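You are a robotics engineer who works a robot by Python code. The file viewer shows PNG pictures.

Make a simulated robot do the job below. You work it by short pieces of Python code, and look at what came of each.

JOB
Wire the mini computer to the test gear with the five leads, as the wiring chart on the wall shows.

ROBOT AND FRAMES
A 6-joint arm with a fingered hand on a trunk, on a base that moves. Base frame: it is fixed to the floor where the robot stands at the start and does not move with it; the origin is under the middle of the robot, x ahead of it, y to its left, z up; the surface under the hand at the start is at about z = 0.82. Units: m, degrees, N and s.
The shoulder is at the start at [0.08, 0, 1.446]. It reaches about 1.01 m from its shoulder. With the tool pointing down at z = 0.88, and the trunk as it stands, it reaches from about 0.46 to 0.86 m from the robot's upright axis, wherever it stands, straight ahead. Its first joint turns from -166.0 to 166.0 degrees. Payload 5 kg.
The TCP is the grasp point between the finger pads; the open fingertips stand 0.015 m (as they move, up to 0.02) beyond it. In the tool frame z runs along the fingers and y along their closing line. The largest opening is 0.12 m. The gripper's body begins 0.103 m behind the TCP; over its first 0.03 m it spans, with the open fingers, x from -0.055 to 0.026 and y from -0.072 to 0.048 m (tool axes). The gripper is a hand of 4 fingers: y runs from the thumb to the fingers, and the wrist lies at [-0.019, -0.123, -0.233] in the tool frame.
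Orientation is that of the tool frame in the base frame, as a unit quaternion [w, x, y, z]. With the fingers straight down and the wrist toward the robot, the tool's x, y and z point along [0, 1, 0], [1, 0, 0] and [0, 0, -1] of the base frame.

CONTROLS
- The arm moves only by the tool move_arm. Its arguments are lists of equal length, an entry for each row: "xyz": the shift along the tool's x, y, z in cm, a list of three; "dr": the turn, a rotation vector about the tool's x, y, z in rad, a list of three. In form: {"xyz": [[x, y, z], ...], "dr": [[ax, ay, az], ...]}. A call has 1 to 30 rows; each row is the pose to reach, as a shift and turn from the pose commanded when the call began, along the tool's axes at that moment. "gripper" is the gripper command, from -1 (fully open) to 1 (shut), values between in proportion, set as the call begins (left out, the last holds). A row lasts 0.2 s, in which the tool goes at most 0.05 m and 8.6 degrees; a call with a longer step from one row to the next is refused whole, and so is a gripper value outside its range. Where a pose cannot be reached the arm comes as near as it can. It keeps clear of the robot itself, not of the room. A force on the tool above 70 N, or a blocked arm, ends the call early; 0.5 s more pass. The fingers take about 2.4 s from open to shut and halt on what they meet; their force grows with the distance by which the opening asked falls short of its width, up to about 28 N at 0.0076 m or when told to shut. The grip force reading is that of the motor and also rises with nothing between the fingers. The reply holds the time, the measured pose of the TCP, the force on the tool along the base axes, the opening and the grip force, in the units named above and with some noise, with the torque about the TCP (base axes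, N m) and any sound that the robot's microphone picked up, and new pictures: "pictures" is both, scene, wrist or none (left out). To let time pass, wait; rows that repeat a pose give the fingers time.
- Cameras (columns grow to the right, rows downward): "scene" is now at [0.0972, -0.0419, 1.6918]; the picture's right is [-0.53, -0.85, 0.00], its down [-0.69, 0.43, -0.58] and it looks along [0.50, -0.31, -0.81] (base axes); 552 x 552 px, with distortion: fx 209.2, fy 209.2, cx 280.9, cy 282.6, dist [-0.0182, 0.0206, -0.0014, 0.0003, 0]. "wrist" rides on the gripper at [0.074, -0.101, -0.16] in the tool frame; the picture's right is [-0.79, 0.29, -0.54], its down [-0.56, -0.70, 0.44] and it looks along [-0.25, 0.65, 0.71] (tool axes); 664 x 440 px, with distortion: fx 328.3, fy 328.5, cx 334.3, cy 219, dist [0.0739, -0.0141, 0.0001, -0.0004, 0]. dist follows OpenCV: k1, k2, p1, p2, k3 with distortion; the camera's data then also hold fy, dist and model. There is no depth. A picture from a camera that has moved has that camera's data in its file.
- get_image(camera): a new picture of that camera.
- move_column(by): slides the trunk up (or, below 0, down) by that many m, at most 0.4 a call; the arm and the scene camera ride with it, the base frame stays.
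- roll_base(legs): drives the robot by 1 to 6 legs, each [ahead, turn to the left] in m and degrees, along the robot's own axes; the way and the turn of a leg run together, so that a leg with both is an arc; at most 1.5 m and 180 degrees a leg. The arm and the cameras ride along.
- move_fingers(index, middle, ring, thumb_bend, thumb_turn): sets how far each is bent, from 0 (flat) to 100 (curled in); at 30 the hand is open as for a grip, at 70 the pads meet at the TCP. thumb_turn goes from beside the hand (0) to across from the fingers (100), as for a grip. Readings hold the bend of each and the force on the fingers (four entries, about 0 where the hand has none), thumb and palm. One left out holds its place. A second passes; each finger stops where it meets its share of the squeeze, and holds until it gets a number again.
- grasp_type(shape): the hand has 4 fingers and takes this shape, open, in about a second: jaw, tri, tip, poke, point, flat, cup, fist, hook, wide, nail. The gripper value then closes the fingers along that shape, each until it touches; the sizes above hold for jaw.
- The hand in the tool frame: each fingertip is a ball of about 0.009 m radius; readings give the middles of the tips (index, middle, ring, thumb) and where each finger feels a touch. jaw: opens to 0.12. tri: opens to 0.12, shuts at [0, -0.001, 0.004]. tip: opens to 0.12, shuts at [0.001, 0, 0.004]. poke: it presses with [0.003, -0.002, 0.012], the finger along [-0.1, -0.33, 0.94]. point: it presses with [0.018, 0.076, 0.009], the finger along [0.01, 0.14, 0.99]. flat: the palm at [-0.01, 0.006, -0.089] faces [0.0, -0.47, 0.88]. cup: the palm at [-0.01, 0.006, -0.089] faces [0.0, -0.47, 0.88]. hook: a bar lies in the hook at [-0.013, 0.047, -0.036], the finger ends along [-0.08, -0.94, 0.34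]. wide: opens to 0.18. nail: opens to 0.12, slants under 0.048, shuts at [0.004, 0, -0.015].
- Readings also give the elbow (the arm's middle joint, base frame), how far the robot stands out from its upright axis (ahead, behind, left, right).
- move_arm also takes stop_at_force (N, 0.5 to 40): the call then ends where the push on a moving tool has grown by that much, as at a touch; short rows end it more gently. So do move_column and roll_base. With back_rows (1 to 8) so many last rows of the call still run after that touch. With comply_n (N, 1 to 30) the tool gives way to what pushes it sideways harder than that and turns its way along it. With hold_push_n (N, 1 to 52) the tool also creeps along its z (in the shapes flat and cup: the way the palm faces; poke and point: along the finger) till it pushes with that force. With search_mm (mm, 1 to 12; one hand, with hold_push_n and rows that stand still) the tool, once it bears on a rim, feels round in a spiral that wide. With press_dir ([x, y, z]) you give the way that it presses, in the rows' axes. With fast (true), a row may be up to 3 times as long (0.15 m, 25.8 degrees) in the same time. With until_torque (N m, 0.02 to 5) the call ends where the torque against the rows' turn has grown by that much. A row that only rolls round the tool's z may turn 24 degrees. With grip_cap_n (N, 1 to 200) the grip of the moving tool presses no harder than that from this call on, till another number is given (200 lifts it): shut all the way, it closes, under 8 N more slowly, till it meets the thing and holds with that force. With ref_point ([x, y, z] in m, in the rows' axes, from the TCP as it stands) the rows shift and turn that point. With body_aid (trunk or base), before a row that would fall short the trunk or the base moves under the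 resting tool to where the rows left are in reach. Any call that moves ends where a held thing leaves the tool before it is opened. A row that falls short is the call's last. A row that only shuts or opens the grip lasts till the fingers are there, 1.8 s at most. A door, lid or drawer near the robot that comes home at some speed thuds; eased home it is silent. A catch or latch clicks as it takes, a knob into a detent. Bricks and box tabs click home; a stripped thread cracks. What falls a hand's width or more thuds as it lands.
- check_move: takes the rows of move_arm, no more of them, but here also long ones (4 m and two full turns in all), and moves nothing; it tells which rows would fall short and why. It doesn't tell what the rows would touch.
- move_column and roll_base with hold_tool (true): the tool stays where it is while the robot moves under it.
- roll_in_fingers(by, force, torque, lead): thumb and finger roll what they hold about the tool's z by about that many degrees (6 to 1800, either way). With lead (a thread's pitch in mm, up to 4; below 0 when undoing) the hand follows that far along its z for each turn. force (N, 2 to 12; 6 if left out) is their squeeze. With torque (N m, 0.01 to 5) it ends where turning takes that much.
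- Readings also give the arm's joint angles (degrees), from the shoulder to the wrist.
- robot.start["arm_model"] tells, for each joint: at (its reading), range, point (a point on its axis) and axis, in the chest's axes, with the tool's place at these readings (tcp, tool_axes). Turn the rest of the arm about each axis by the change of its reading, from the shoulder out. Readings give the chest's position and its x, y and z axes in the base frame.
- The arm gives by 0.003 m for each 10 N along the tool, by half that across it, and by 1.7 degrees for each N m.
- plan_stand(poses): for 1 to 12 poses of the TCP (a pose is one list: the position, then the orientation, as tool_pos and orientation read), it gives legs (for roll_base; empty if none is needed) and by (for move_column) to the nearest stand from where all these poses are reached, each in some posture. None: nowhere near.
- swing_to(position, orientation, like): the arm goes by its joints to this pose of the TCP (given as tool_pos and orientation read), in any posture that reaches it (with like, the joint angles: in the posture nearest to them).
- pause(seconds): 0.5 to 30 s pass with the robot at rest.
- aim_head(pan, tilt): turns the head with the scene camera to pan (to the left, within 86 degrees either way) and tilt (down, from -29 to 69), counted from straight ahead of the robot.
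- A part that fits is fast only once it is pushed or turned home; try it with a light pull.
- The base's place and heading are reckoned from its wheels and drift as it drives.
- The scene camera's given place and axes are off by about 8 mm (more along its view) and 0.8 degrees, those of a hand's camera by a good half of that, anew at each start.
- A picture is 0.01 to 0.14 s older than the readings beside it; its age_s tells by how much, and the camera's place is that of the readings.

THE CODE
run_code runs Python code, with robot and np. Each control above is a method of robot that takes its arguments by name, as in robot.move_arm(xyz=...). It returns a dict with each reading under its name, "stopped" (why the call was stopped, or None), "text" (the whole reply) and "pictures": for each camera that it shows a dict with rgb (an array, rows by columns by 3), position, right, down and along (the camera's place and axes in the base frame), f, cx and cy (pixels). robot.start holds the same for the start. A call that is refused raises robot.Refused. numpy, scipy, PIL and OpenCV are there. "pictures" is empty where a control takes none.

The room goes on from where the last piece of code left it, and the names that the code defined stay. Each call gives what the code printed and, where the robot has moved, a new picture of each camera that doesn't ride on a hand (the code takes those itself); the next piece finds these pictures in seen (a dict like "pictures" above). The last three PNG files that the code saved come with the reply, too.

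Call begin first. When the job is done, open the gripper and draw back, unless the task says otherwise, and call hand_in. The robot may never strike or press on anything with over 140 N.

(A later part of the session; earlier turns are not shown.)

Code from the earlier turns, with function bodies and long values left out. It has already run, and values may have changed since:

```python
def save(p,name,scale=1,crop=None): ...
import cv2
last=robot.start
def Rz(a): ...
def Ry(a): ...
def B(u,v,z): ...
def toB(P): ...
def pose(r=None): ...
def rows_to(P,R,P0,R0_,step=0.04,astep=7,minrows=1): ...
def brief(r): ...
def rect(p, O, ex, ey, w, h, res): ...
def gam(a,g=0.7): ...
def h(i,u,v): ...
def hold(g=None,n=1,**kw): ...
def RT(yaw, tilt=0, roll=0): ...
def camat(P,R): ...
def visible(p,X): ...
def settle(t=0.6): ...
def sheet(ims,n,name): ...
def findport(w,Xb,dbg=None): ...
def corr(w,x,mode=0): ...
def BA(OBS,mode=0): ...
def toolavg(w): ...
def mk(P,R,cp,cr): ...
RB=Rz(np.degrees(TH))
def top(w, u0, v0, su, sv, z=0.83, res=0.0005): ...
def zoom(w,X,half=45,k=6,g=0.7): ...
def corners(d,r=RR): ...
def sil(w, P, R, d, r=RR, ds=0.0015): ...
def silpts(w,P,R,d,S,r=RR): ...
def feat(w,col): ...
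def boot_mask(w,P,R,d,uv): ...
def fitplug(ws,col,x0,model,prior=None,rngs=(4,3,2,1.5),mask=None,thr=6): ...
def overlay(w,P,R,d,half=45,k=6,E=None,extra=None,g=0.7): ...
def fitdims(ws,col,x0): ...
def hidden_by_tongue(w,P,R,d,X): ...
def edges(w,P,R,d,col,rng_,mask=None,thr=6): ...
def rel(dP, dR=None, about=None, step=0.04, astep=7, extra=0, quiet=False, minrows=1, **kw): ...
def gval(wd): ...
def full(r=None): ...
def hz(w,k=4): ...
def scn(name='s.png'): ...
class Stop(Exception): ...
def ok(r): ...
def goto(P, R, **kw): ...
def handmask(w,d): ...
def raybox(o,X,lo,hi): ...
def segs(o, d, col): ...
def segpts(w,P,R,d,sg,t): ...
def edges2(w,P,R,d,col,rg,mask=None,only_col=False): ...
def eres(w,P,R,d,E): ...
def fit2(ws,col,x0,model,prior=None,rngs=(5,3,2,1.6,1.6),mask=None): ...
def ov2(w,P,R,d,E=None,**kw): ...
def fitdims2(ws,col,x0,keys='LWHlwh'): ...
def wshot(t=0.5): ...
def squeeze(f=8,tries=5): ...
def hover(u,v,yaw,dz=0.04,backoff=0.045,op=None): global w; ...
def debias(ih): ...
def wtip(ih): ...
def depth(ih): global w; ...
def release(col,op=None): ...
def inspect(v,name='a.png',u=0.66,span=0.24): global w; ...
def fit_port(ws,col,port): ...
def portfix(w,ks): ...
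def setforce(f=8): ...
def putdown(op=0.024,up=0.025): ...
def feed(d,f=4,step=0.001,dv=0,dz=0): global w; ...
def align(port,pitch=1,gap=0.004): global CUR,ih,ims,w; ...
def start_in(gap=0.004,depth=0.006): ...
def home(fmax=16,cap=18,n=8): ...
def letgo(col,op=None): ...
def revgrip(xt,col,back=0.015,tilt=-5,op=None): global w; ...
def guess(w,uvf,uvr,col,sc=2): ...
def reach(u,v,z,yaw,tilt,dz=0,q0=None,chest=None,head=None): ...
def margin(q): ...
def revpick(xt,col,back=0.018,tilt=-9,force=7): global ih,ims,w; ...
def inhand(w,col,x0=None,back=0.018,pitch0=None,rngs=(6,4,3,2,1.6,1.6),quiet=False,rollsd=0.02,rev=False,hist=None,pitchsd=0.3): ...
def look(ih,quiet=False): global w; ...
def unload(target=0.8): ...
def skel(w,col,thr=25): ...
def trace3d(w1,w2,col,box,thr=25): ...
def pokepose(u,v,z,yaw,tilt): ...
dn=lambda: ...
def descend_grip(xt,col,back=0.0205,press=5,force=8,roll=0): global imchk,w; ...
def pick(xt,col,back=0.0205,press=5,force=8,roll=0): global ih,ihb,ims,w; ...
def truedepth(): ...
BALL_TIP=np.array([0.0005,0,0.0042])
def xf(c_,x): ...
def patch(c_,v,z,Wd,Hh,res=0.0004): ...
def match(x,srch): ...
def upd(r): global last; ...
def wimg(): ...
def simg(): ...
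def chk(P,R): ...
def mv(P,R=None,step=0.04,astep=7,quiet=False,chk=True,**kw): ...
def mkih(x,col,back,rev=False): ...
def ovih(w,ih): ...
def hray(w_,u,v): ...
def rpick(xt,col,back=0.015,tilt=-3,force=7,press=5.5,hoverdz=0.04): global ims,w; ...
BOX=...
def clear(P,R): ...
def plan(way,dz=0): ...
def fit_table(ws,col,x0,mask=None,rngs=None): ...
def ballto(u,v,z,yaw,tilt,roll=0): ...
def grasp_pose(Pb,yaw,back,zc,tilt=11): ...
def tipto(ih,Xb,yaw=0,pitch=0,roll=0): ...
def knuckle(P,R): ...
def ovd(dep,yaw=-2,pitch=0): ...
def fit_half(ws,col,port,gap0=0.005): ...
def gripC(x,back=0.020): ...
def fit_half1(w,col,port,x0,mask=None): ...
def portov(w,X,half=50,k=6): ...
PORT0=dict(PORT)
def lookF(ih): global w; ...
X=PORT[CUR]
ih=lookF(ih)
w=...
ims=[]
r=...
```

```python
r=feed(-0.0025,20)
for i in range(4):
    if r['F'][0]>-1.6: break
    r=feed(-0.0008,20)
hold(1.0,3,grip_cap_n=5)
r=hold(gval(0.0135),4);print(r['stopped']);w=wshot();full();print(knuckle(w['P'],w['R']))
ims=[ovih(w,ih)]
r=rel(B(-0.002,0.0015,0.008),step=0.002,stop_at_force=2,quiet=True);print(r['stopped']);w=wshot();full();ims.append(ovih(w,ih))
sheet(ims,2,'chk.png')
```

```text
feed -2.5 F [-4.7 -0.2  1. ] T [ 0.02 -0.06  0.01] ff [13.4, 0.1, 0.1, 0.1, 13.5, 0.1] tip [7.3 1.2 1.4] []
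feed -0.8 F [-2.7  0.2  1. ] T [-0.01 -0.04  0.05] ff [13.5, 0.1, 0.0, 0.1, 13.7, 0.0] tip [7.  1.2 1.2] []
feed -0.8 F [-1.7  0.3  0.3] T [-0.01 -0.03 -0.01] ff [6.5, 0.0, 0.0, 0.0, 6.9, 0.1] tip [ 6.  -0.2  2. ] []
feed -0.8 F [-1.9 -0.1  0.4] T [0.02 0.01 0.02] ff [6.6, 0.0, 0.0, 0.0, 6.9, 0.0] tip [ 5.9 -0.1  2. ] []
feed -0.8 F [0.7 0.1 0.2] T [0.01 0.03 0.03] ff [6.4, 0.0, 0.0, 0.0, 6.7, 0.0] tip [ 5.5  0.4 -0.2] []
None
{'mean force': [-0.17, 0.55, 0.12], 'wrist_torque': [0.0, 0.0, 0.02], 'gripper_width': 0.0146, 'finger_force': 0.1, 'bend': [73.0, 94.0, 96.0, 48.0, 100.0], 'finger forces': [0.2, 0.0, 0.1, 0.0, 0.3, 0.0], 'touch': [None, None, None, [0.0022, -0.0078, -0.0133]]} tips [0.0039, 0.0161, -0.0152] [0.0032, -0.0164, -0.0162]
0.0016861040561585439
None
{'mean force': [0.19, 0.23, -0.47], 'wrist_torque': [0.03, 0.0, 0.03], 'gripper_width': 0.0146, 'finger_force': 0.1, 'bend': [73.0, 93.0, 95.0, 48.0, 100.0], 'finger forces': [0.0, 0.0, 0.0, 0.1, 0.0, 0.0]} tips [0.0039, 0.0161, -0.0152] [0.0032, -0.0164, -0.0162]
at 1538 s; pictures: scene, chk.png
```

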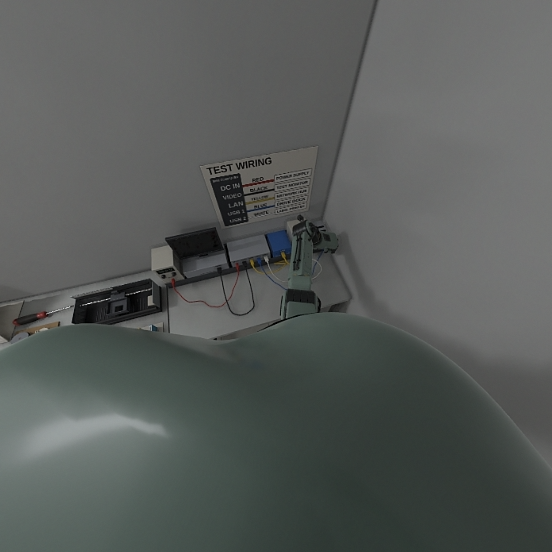

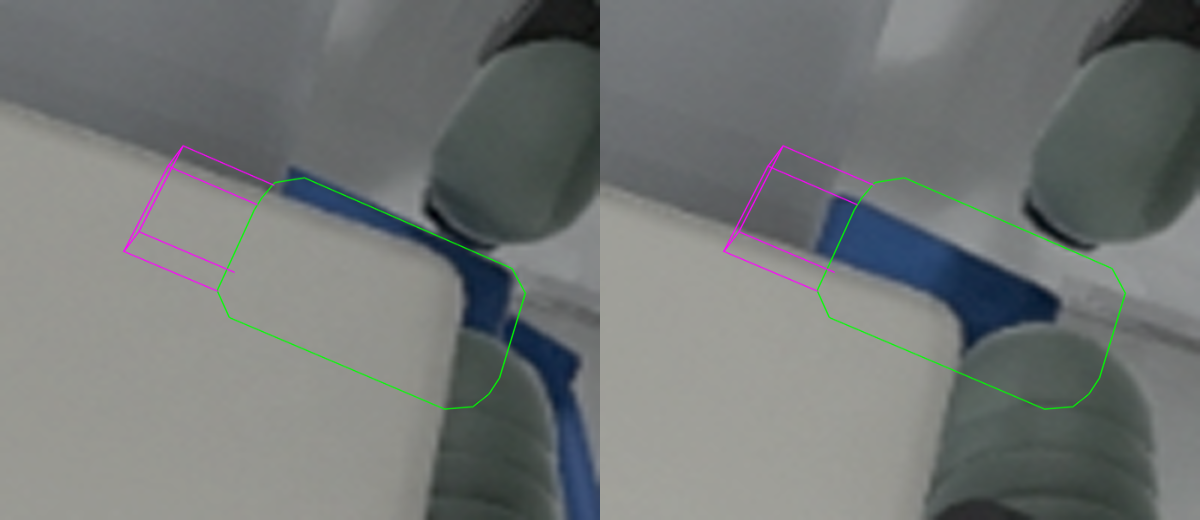

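```python
r=rel(B(-0.006,0.002,0.012),step=0.004,stop_at_force=2,quiet=True);print(r['stopped'])
assert not r['stopped']
r=rel(B(-0.035,0.008,0.015),step=0.008,stop_at_force=3,quiet=True);print(r['stopped']);w=wshot();wF=w
assert not r['stopped']
xF,im=fit_half([w],'b','dock',0.004);ims=[im]
ok(mv(*ballto(0.68,-0.47,0.97,-6,20),quiet=True));ok(mv(*ballto(0.66,-0.44,0.98,-6,25),quiet=True))
upd(robot.grasp_type(shape='tip'));BALL=BALL_TIP;TILT=25;ROLL=0;ROLL0=0
r=hold(gval(0.023),12,grip_cap_n=7);w=wshot();wF2=w;full()
xF,im=fit_half([wF,wF2],'b','dock',0.004);ims.append(im)
save(w,'w.png',2);sheet(ims,2,'chk.png')
```

```text
None
None
dock gap mm 3.7 [-0.1 -1.6] [-5.   4.3  2.8] (95, 0.5)
{'mean force': [0.02, -0.22, -0.2], 'wrist_torque': [0.0, 0.04, 0.01], 'gripper_width': 0.0211, 'finger_force': 0.0, 'bend': [61.0, 93.0, 95.0, 63.0, 100.0], 'finger forces': [0.0, 0.0, 0.1, 0.0, 0.1, 0.0]} tips [0.0012, 0.0203, 0.0052] [-0.0002, -0.0221, 0.0036]
dock gap mm 3.8 [-1.3 -3.1] [-5.1  4.1 -3.6] (158, 1.23)
at 1550 s; pictures: scene, w.png, chk.png
```

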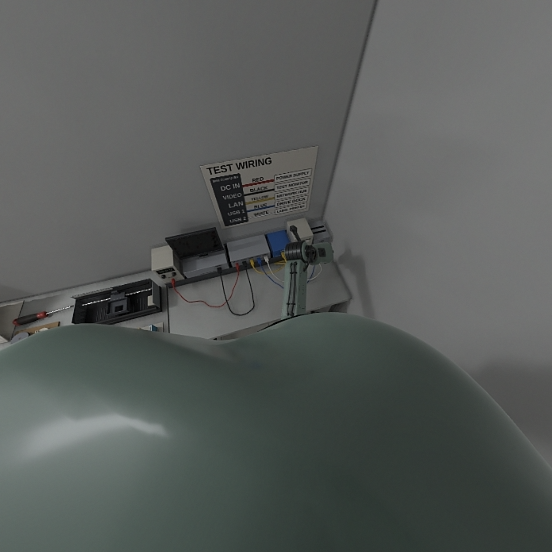

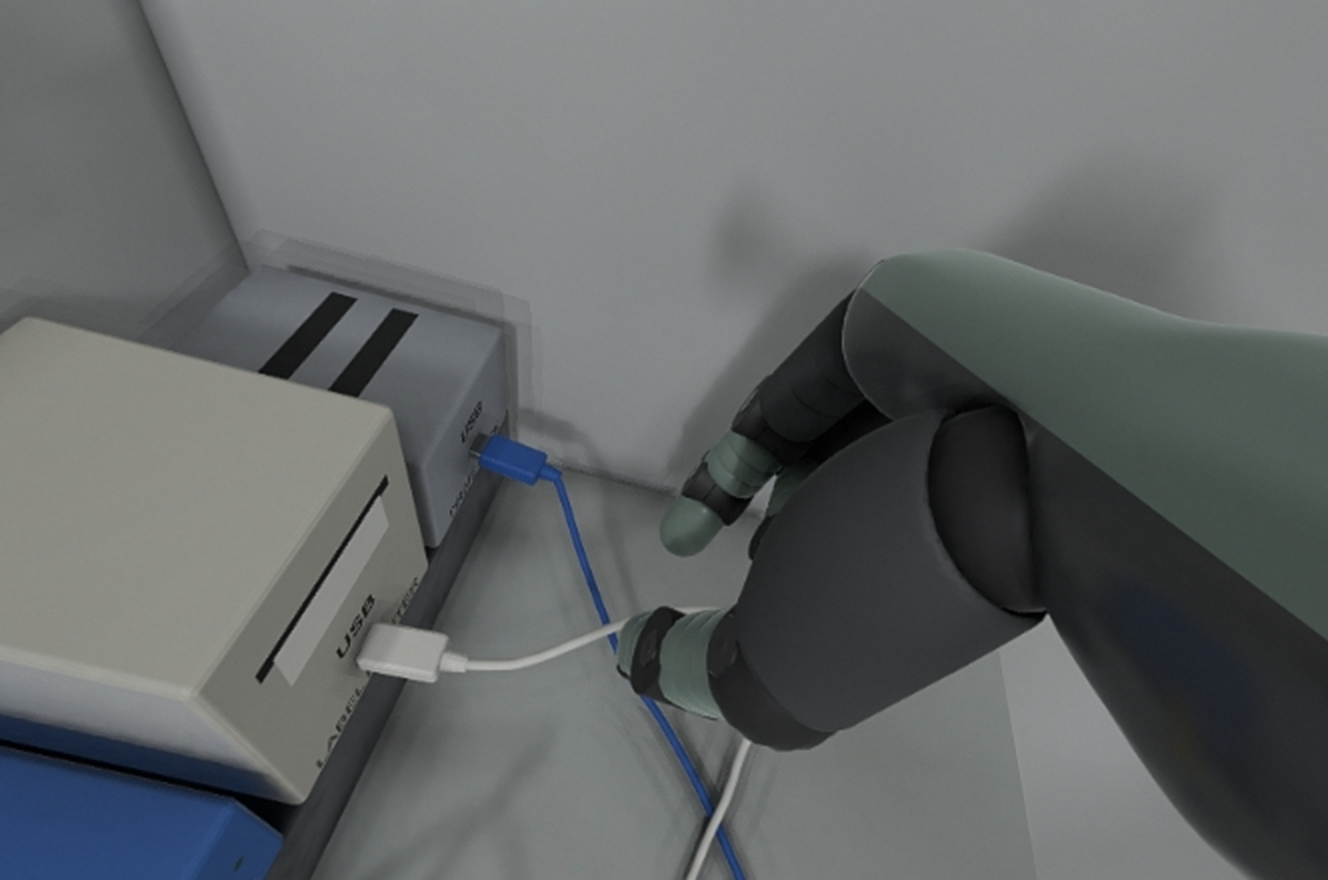

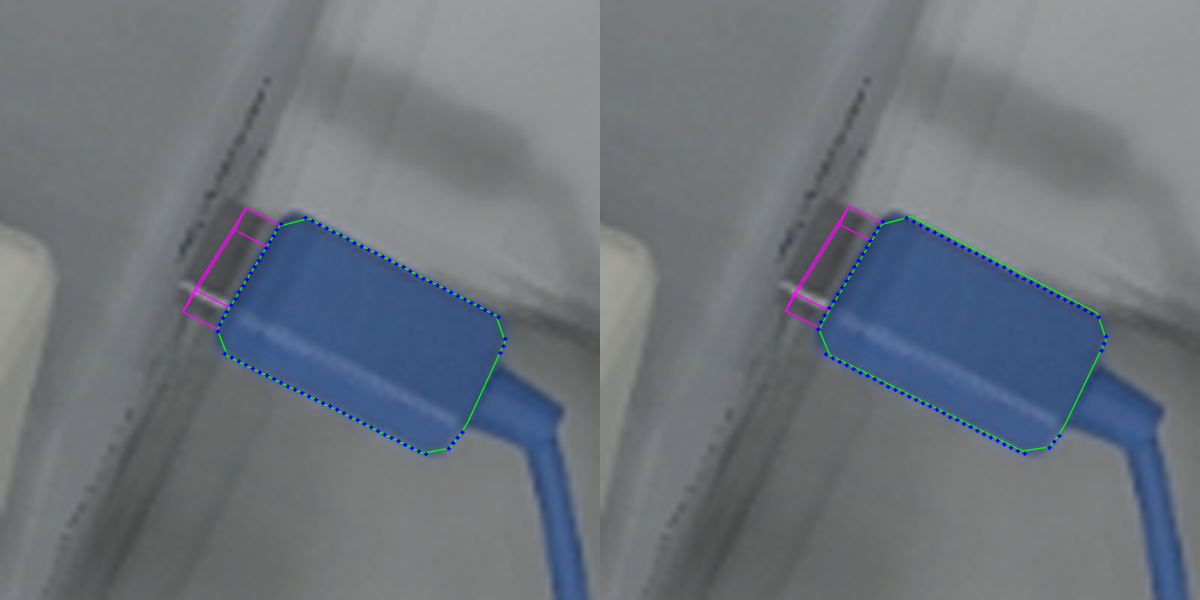

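```python
xF=np.array([-0.004,0.0003,-0.0009,np.radians(-5),np.radians(4),np.radians(1)])
C=gripC(xF);print(C);yw=-5
ok(mv(*ballto(0.70,-0.49,0.945,yw,25),quiet=True))
r=mv(*ballto(0.715,C[1]+0.004,0.93,yw,25),quiet=True,step=0.005,stop_at_force=2);print(r['stopped']);assert not r['stopped']
w=wshot();x3,im=fit_half1(w,'b','dock',xF,handmask(w,None));print(gripC(x3));ims=[im]
r=goto(*ballto(C[0]-0.001,C[1]-0.0005,0.9125,yw,25),quiet=True,step=0.004,stop_at_force=2);print(r['stopped'])
w=wshot();full();print(toB(w['P']+w['R']@BALL))
x3,im=fit_half1(w,'b','dock',xF,handmask(w,None));print(gripC(x3));ims.append(im)
sheet(ims,2,'chk.png')
```

```text
[ 0.7387 -0.5186  0.8929]
None
dock gap mm 4.8 [ 0.1 -1.8] [-4.7  4.9  1. ] (88, 0.52)
[ 0.738  -0.5189  0.8917]
None
{'mean force': [-0.04, 0.11, -0.02], 'wrist_torque': [0.01, 0.03, 0.01], 'gripper_width': 0.0212, 'finger_force': 0.2, 'bend': [61.0, 93.0, 95.0, 63.0, 100.0], 'finger forces': [0.0, 0.1, 0.0, 0.0, 0.0, 0.1]} tips [0.0012, 0.0203, 0.0052] [-0.0002, -0.0221, 0.0036]
[ 0.7376 -0.5182  0.9125]
dock gap mm 5.1 [ 0.3 -1.4] [-5.1  4.6  1.3] (69, 0.63)
[ 0.7377 -0.5186  0.8922]
at 1556 s; pictures: scene, chk.png
```

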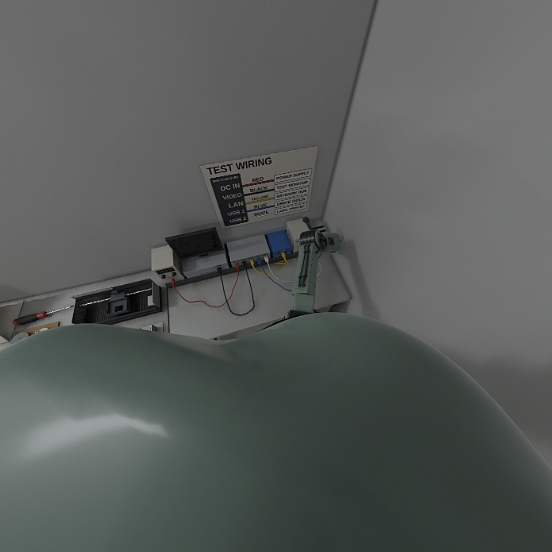

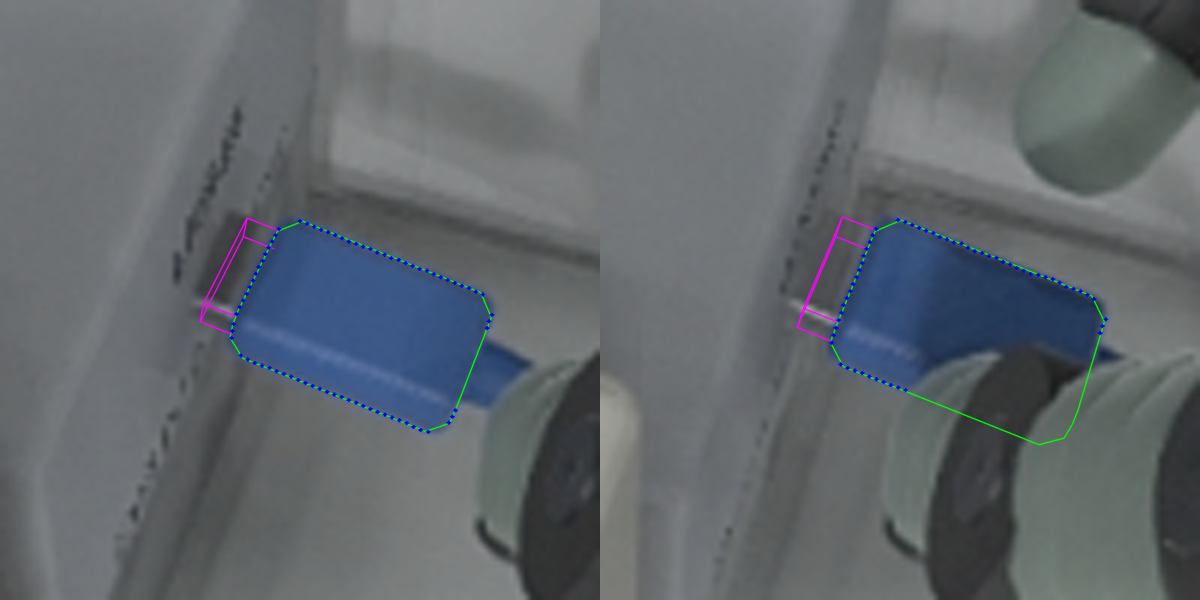

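```python
r=goto(*ballto(0.7382,-0.5193,0.8928,yw,25),quiet=True,step=0.003,stop_at_force=2);print(r['stopped'])
assert not r['stopped']
w=wshot();full();print(toB(w['P']+w['R']@BALL))
x4,im=fit_half1(w,'b','dock',x3,handmask(w,None));C=gripC(x4);print(C);ims=[im]
tp=w['tips'];mid=toB(w['P']+w['R']@((tp[0]+tp[3])/2));print('mid',mid)
d_=C+[0,0,0.0007]-mid;print(d_)
if np.linalg.norm(d_)<0.003:
    rel(B(*(d_*0.8)),quiet=True,step=0.001,stop_at_force=2)
    r=hold(1.0,8,grip_cap_n=7);print(r['stopped']);w=wshot();full();print(toB(last['mean force']))
    ih=inhand(w,'b',back=0.0205,pitch0=-np.radians(21));ims.append(ih['im'])
    print('tip',(wtip(ih)-X)*1000)
sheet(ims,2,'chk.png')
```

```text
None
{'mean force': [-0.19, -0.16, 0.08], 'wrist_torque': [0.0, -0.03, 0.02], 'gripper_width': 0.0212, 'finger_force': 0.1, 'bend': [61.0, 93.0, 95.0, 63.0, 100.0], 'finger forces': [0.0, 0.1, 0.1, 0.1, 0.0, 0.0]} tips [0.0012, 0.0203, 0.0052] [-0.0002, -0.0221, 0.0036]
[ 0.7384 -0.5201  0.8923]
dock gap mm 4.7 [-0.1 -2.1] [-4.4  4.7  1.9] (74, 0.78)
[ 0.738  -0.5191  0.8915]
mid [ 0.7386 -0.5192  0.8921]
[-0.0006  0.0001  0.0001]
None
{'mean force': [0.34, -0.64, 0.21], 'wrist_torque': [-0.01, 0.02, -0.01], 'gripper_width': 0.0132, 'finger_force': 6.8, 'bend': [66.0, 100.0, 100.0, 65.0, 100.0], 'finger forces': [6.9, 0.0, 0.0, 0.1, 6.3, 0.1], 'touch': [[0.002, 0.008, 0.0043], None, None, [-0.0001, -0.0074, 0.0031]]} tips [0.0021, 0.0142, 0.005] [0.0003, -0.0154, 0.0029]
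[ 0.5508 -0.4709  0.21  ]
in hand [-0.5 -0.4  5.6] ypr [  0.3 -21.4  -0.1] e 3.5 sc 0.0 sd [0.4 0.8 1.1] (85, 0.84) | world mid [ 0.7383 -0.5187  0.8921] tip [ 0.7685 -0.5211  0.894 ] ypr [-4.5  3.5 -0.3]
tip [ 5.8543 -0.4587 -1.1967]
at 1562 s; pictures: scene, chk.png
```

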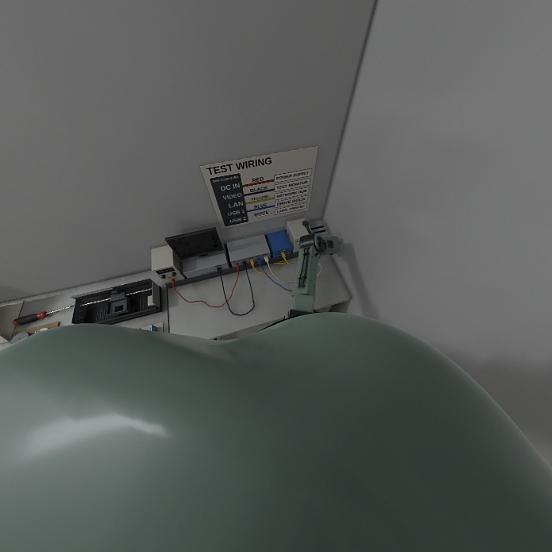

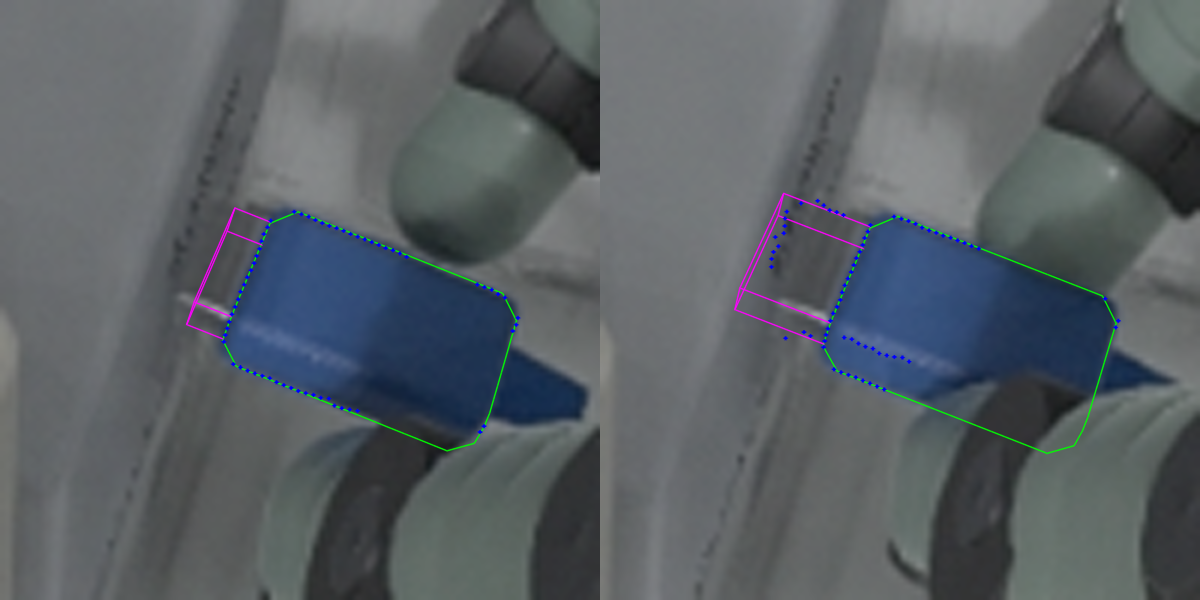

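```python
r=hold(1.0,4,grip_cap_n=14);w=wshot();full()
dR=RB@Rz(2.5)@Ry(2.5)@RB.T
r=rel(B(0.001,0,0),dR,about=B(*X),astep=0.8,step=0.001,stop_at_force=3,quiet=True);print(r['stopped']);w=wshot();full()
print(toB(last['mean force']).round(1),((wtip(ih)-X)*1000).round(1))
ims=[hz(w)]
hold(1.0,2,grip_cap_n=18)
for i in range(3):
    r=feed(0.002,6);ims.append(hz(w))
    if r['snap'] or r['F'][0]<-13 or abs(r['F'][1])>4: break
sheet(ims,2,'chk.png');full()
```

```text
{'mean force': [-0.85, -1.14, -0.25], 'wrist_torque': [-0.02, 0.01, -0.06], 'gripper_width': 0.0108, 'finger_force': 14.0, 'bend': [66.0, 100.0, 100.0, 66.0, 100.0], 'finger forces': [13.2, 0.0, 0.0, 0.0, 12.0, 0.0], 'touch': [[0.0028, 0.0082, 0.0049], None, None, [-0.0004, -0.0076, 0.0033]]} tips [0.0021, 0.0142, 0.005] [-0.0004, -0.014, 0.0032]
stopped in row 5: the force on the tool changed by as much as was asked; the commanded pose now lies on the row's line, as far along as the tool got
{'mean force': [-2.41, 0.07, 0.02], 'wrist_torque': [-0.02, 0.01, -0.08], 'gripper_width': 0.0107, 'finger_force': 14.8, 'bend': [66.0, 100.0, 100.0, 66.0, 100.0], 'finger forces': [13.1, 0.0, 0.0, 0.0, 12.1, 0.0], 'touch': [[0.0017, 0.0076, 0.0047], None, None, [0.0, -0.0079, 0.0019]]} tips [0.0021, 0.0142, 0.005] [-0.0004, -0.014, 0.0032]
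[-2.3 -0.8  0. ] [ 5.6 -0.8 -1.2]
feed 2.0 F [-4.6 -1.1  0.4] T [-0.01 -0.03 -0.04] ff [16.9, 0.0, 0.0, 0.1, 15.7, 0.0] tip [ 5.8 -0.7 -1.7] []
feed 2.0 F [-7.7 -1.7 -0.2] T [ 0.02 -0.01 -0.05] ff [17.2, 0.0, 0.0, 0.0, 15.8, 0.0] tip [ 6.8 -0.9 -1.8] []
feed 2.0 F [-9.3 -1.5  0.6] T [-0.01 -0.   -0.06] ff [17.4, 0.1, 0.0, 0.1, 15.8, 0.0] tip [ 8.  -0.8 -2.5] []
{'mean force': [-9.21, 2.06, 0.64], 'wrist_torque': [-0.01, 0.0, -0.06], 'gripper_width': 0.0102, 'finger_force': 17.8, 'bend': [66.0, 100.0, 100.0, 66.0, 100.0], 'finger forces': [17.4, 0.1, 0.0, 0.1, 15.8, 0.0], 'touch': [[0.0022, 0.0086, 0.005], None, None, [0.0002, -0.0079, 0.0023]]} tips [0.0021, 0.0142, 0.005] [0.0004, -0.0156, 0.0026]
at 1570 s; pictures: scene, chk.png
```

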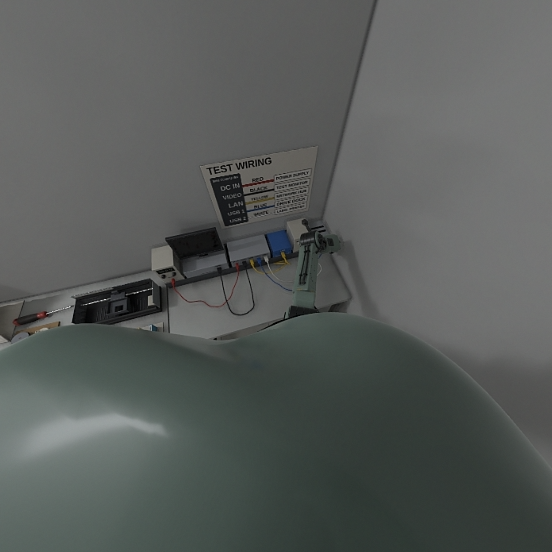

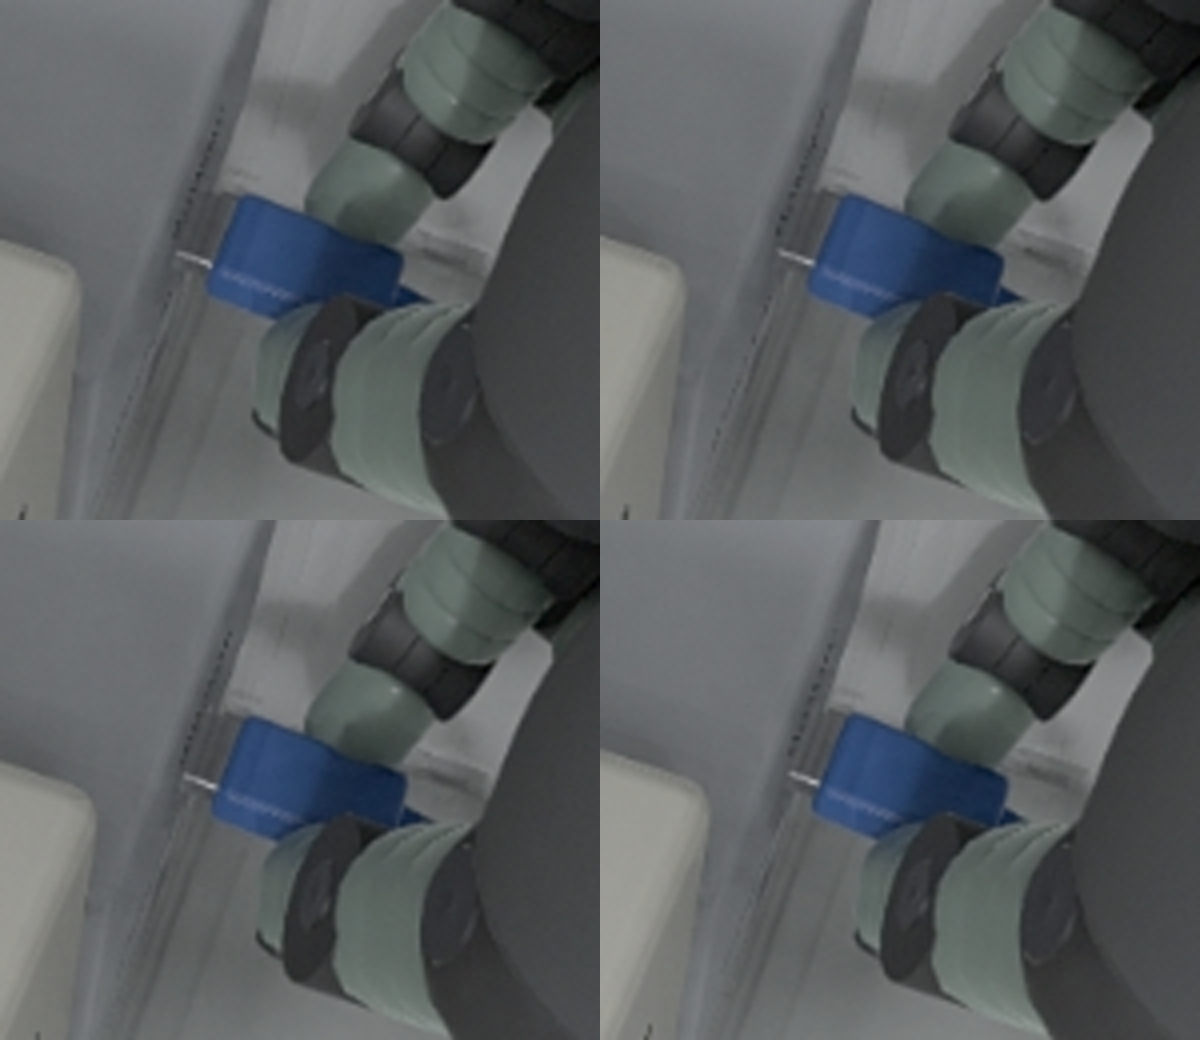

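```python
ims=[]
for i in range(4):
    r=feed(0.002,6,dv=-0.0003 if i<2 else 0,dz=0.0003 if i<2 else 0);ims.append(hz(w))
    if r['snap'] or r['F'][0]<-16 or abs(r['F'][1])>4: break
if r['snap'] and r['F'][0]>-12: r=feed(0.0015,6);ims.append(hz(w))
sheet(ims,3,'chk.png');full()
```

```text
feed 2.0 F [-11.1  -1.5   0.1] T [-0.05  0.04 -0.06] ff [17.1, 0.1, 0.1, 0.0, 16.0, 0.0] tip [ 8.2 -2.3 -2.4] []
feed 2.0 F [-9.7 -0.9  0.5] T [-0.01  0.04  0.  ] ff [16.9, 0.0, 0.1, 0.1, 16.1, 0.0] tip [11.5 -1.2 -2. ] ['heard: snap']
feed 1.5 F [-11.3  -0.9   0.8] T [-0.03  0.05 -0.03] ff [17.0, 0.1, 0.1, 0.1, 16.1, 0.0] tip [11.7 -1.2 -2.2] []
{'mean force': [-10.87, 3.28, 0.82], 'wrist_torque': [-0.01, 0.06, -0.03], 'gripper_width': 0.0102, 'finger_force': 17.7, 'bend': [66.0, 100.0, 100.0, 66.0, 100.0], 'finger forces': [17.0, 0.1, 0.1, 0.1, 16.1, 0.0], 'touch': [[0.0023, 0.0082, 0.0047], None, None, [-0.0001, -0.0083, 0.0036]]} tips [0.0027, 0.0146, 0.0043] [0.0001, -0.0148, 0.0039]
at 1574 s; pictures: scene, chk.png
```

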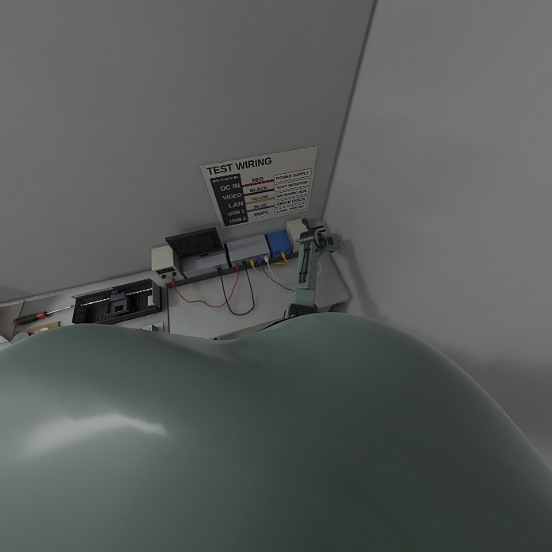

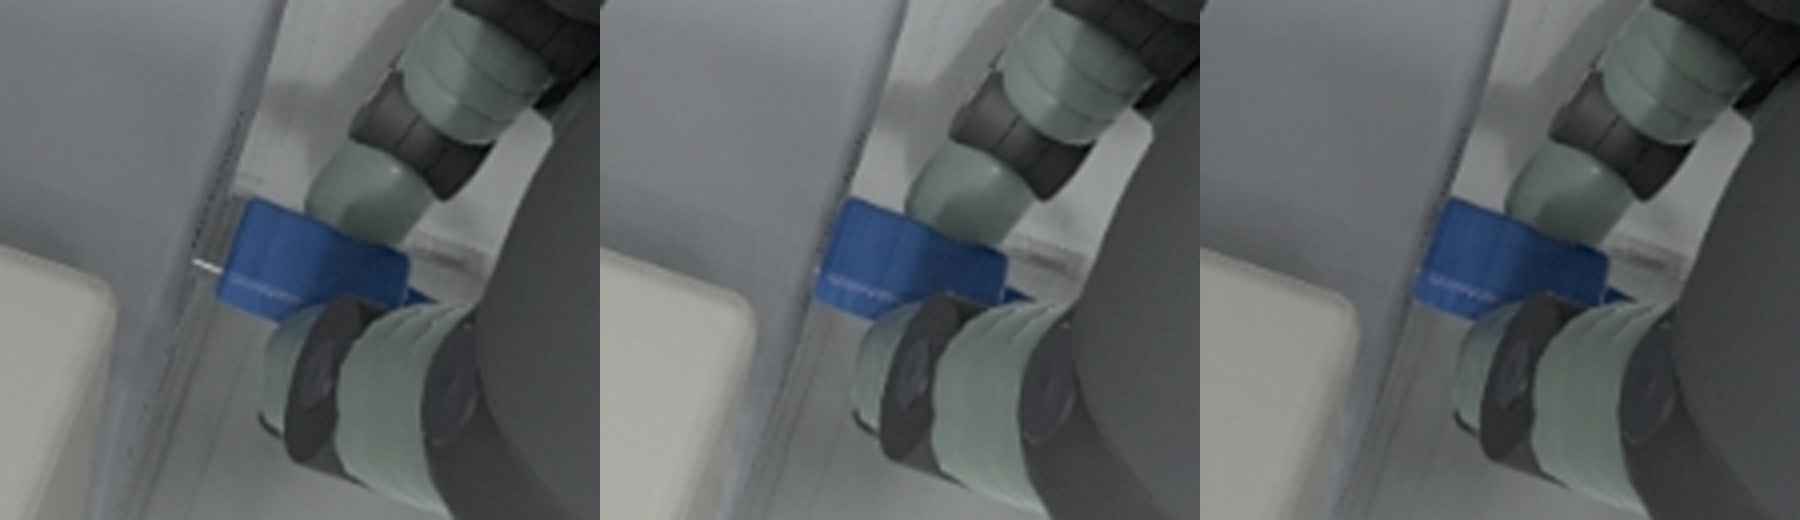

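```python
ims=[]
r=feed(0.0012,6);ims.append(hz(w))
unload(0.3);ims.append(hz(w))
hold(1.0,3,grip_cap_n=6)
r=hold(gval(0.019),4);print(r['stopped']);w=wshot();full();ims.append(hz(w))
for d_ in ([0,0,0.005],[0,0.001,0.012],[-0.02,0.008,0.02]):
    r=rel(B(*d_),step=0.003,stop_at_force=4,quiet=True);print(r['stopped']);w=wshot()
    if r['stopped'] and 'force' in r['stopped']: break
full();ims.append(hz(w))
sheet(ims,2,'chk.png');save(w,'w.png',2)
```

```text
feed 1.2 F [-13.3  -0.8   1.5] T [-0.    0.03 -0.02] ff [18.0, 0.0, 0.0, 0.0, 17.6, 0.1] tip [12.4 -1.5 -2.1] []
feed -4.0 F [-8.6 -0.7  0.4] T [-0.03  0.04  0.05] ff [17.9, 0.1, 0.1, 0.0, 17.3, 0.0] tip [11.8 -0.7 -1.7] []
feed -3.6 F [-2.  -0.7 -0.2] T [ 0.   -0.01  0.09] ff [16.9, 0.0, 0.0, 0.1, 16.0, 0.0] tip [10.7 -2.1 -1.4] []
feed -0.9 F [ 0.6 -0.9  0.1] T [0.02 0.03 0.04] ff [16.5, 0.0, 0.1, 0.0, 16.0, 0.0] tip [10.2 -1.9 -1.2] []
None
{'mean force': [-0.04, 0.48, 0.28], 'wrist_torque': [-0.01, 0.01, 0.0], 'gripper_width': 0.0174, 'finger_force': 0.0, 'bend': [62.0, 93.0, 95.0, 64.0, 100.0], 'finger forces': [0.0, 0.0, 0.0, 0.0, 0.0, 0.1]} tips [0.0009, 0.0191, 0.0049] [-0.0004, -0.0191, 0.0042]
None
None
None
{'mean force': [-0.07, 0.23, 0.28], 'wrist_torque': [0.01, 0.0, 0.01], 'gripper_width': 0.0174, 'finger_force': 0.0, 'bend': [62.0, 93.0, 95.0, 64.0, 100.0], 'finger forces': [0.0, 0.0, 0.0, 0.0, 0.0, 0.0]} tips [0.0009, 0.0191, 0.0049] [-0.0004, -0.0191, 0.0042]
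at 1589 s; pictures: scene, chk.png, w.png
```

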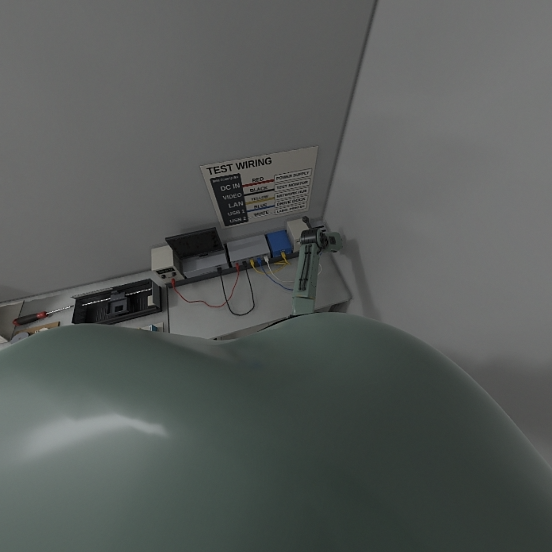

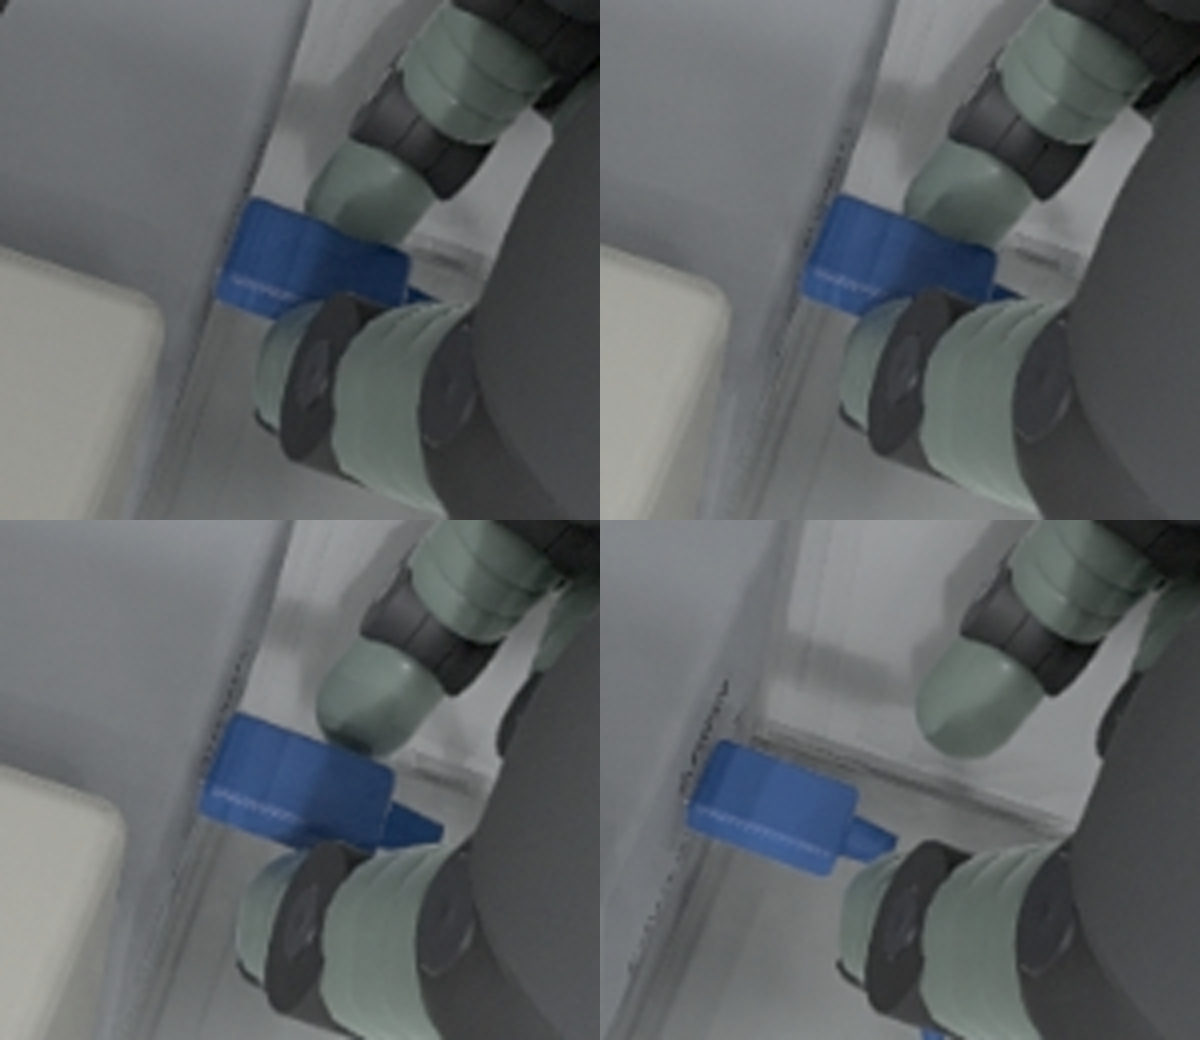

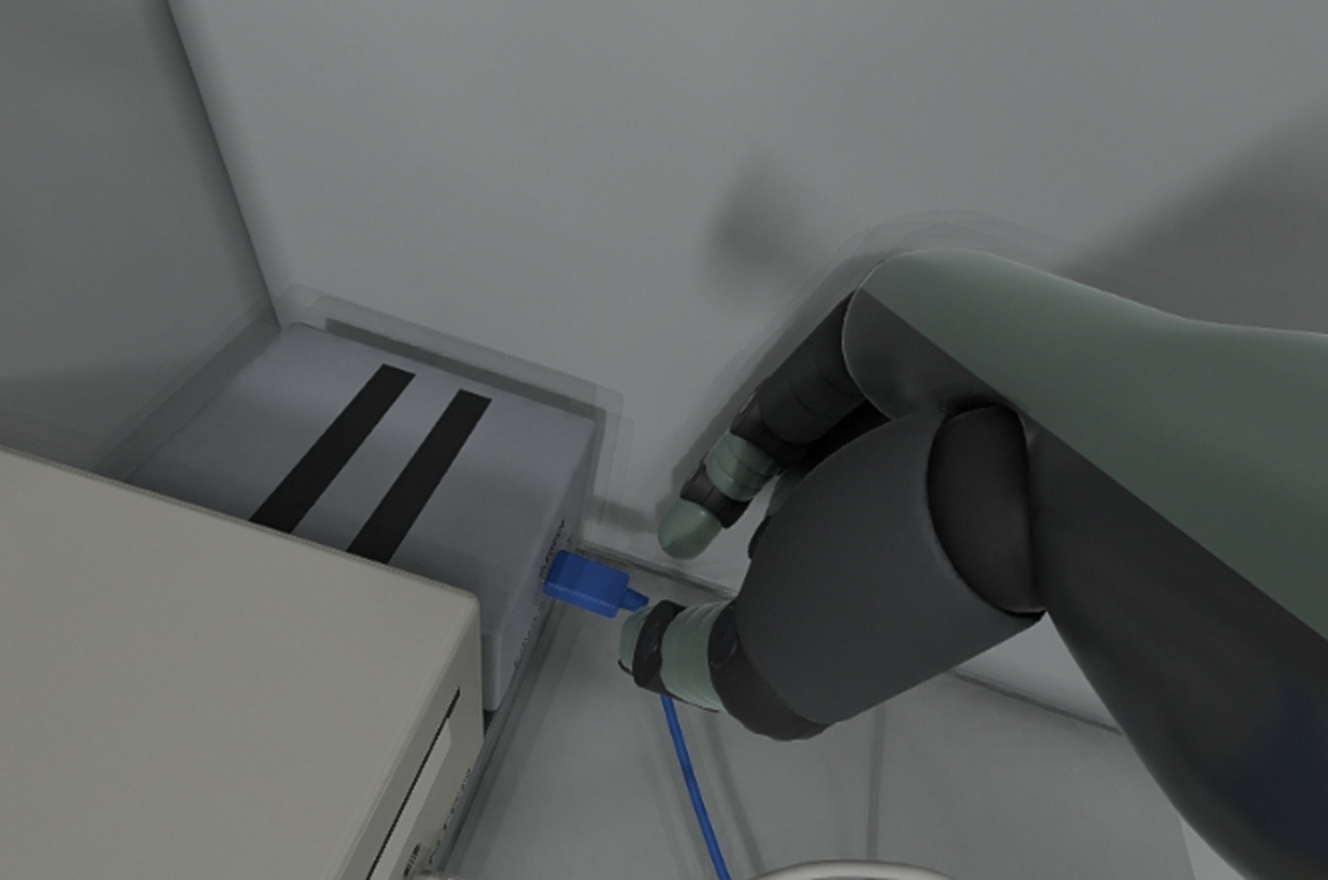

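```python
print(BOX)
insp=[(0.70,-0.47,0.95,-3,25),(0.70,-0.421,0.945,0,25),(0.71,-0.325,0.94,0,25),(0.71,-0.225,0.94,0,25),(0.71,-0.16,0.94,0,25),(0.71,-0.105,0.94,0,25),(0.70,-0.015,0.94,0,25),(0.69,0.09,0.95,3,25),(0.70,0.19,0.94,5,25)]
plan(insp)
```

```text
[((0.7626, -0.465, 0.8), (0.9, -0.377, 0.976)), ((0.7626, -0.562, 0.8), (0.9, -0.47, 0.934)), ((0.7626, -0.37, 0.8), (0.9, 0.14, 0.922)), ((0.82, -0.06, 0.9), (0.9, 0.14, 1.09))]
(0.7, -0.47, 0.95, -3, 25) [-23.  14.   0.  89. -28. -70.  80.] 0.0 (48, 'wall/0')
(0.7, -0.421, 0.945, 0, 25) [-27.  11.   0.  93. -29. -71.  81.] 0.0 (60, 'box0/3')
(0.71, -0.325, 0.94, 0, 25) [-40.  10.   0.  94. -35. -77.  92.] 0.0 (60, 'box0/0')
(0.71, -0.225, 0.94, 0, 25) [-53.  10.   0.  94. -40. -85. 102.] 0.0 (68, 'box2/3')
(0.71, -0.16, 0.94, 0, 25) [-61.  11.   0.  92. -42. -90. 108.] 0.0 (68, 'box2/3')
(0.71, -0.105, 0.94, 0, 25) [-67.  14.   0.  89. -43. -93. 113.] 0.0 (68, 'box2/3')
(0.7, -0.015, 0.94, 0, 25) [-77.  18.   0.  82. -44. -99. 122.] 0.0 (76, 'box2/3')
(0.69, 0.09, 0.95, 3, 25) [ -87.   25.    0.   73.  -44. -102.  128.] 0.0 (92, 'box2/3')
(0.7, 0.19, 0.94, 5, 25) [-93.  38.   0.  49. -43. -97. 139.] 0.0 (88, 'box2/0')
at 1589 s; pictures: none, as the robot has not moved
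```

```python
shots={};ims=[]
def lab(im,t):
    im=np.ascontiguousarray(im);cv2.putText(im,t,(8,28),cv2.FONT_HERSHEY_SIMPLEX,0.9,(255,60,60),2);return im
keys=[['dock'],['prn'],['hub'],['usb2','usb1'],['lan'],['vid','dcin']]
for a,ks in zip(insp[:6],keys):
    r=mv(*ballto(*a),step=0.02,quiet=True,stop_at_force=6) if a is insp[0] else mv(*ballto(*a),step=0.02,quiet=True)
    ok(r);w=wshot()
    for k in ks:
        shots[k]=w;ims.append(lab(zoom(w,B(*(PORT0[k]+[-0.008,0,0])),half=40,k=6)[0],k))
sheet(ims,4,'chk.png');save(shots['lan'],'w.png',2)
```

```text
at 1601 s; pictures: scene, chk.png, w.png
```

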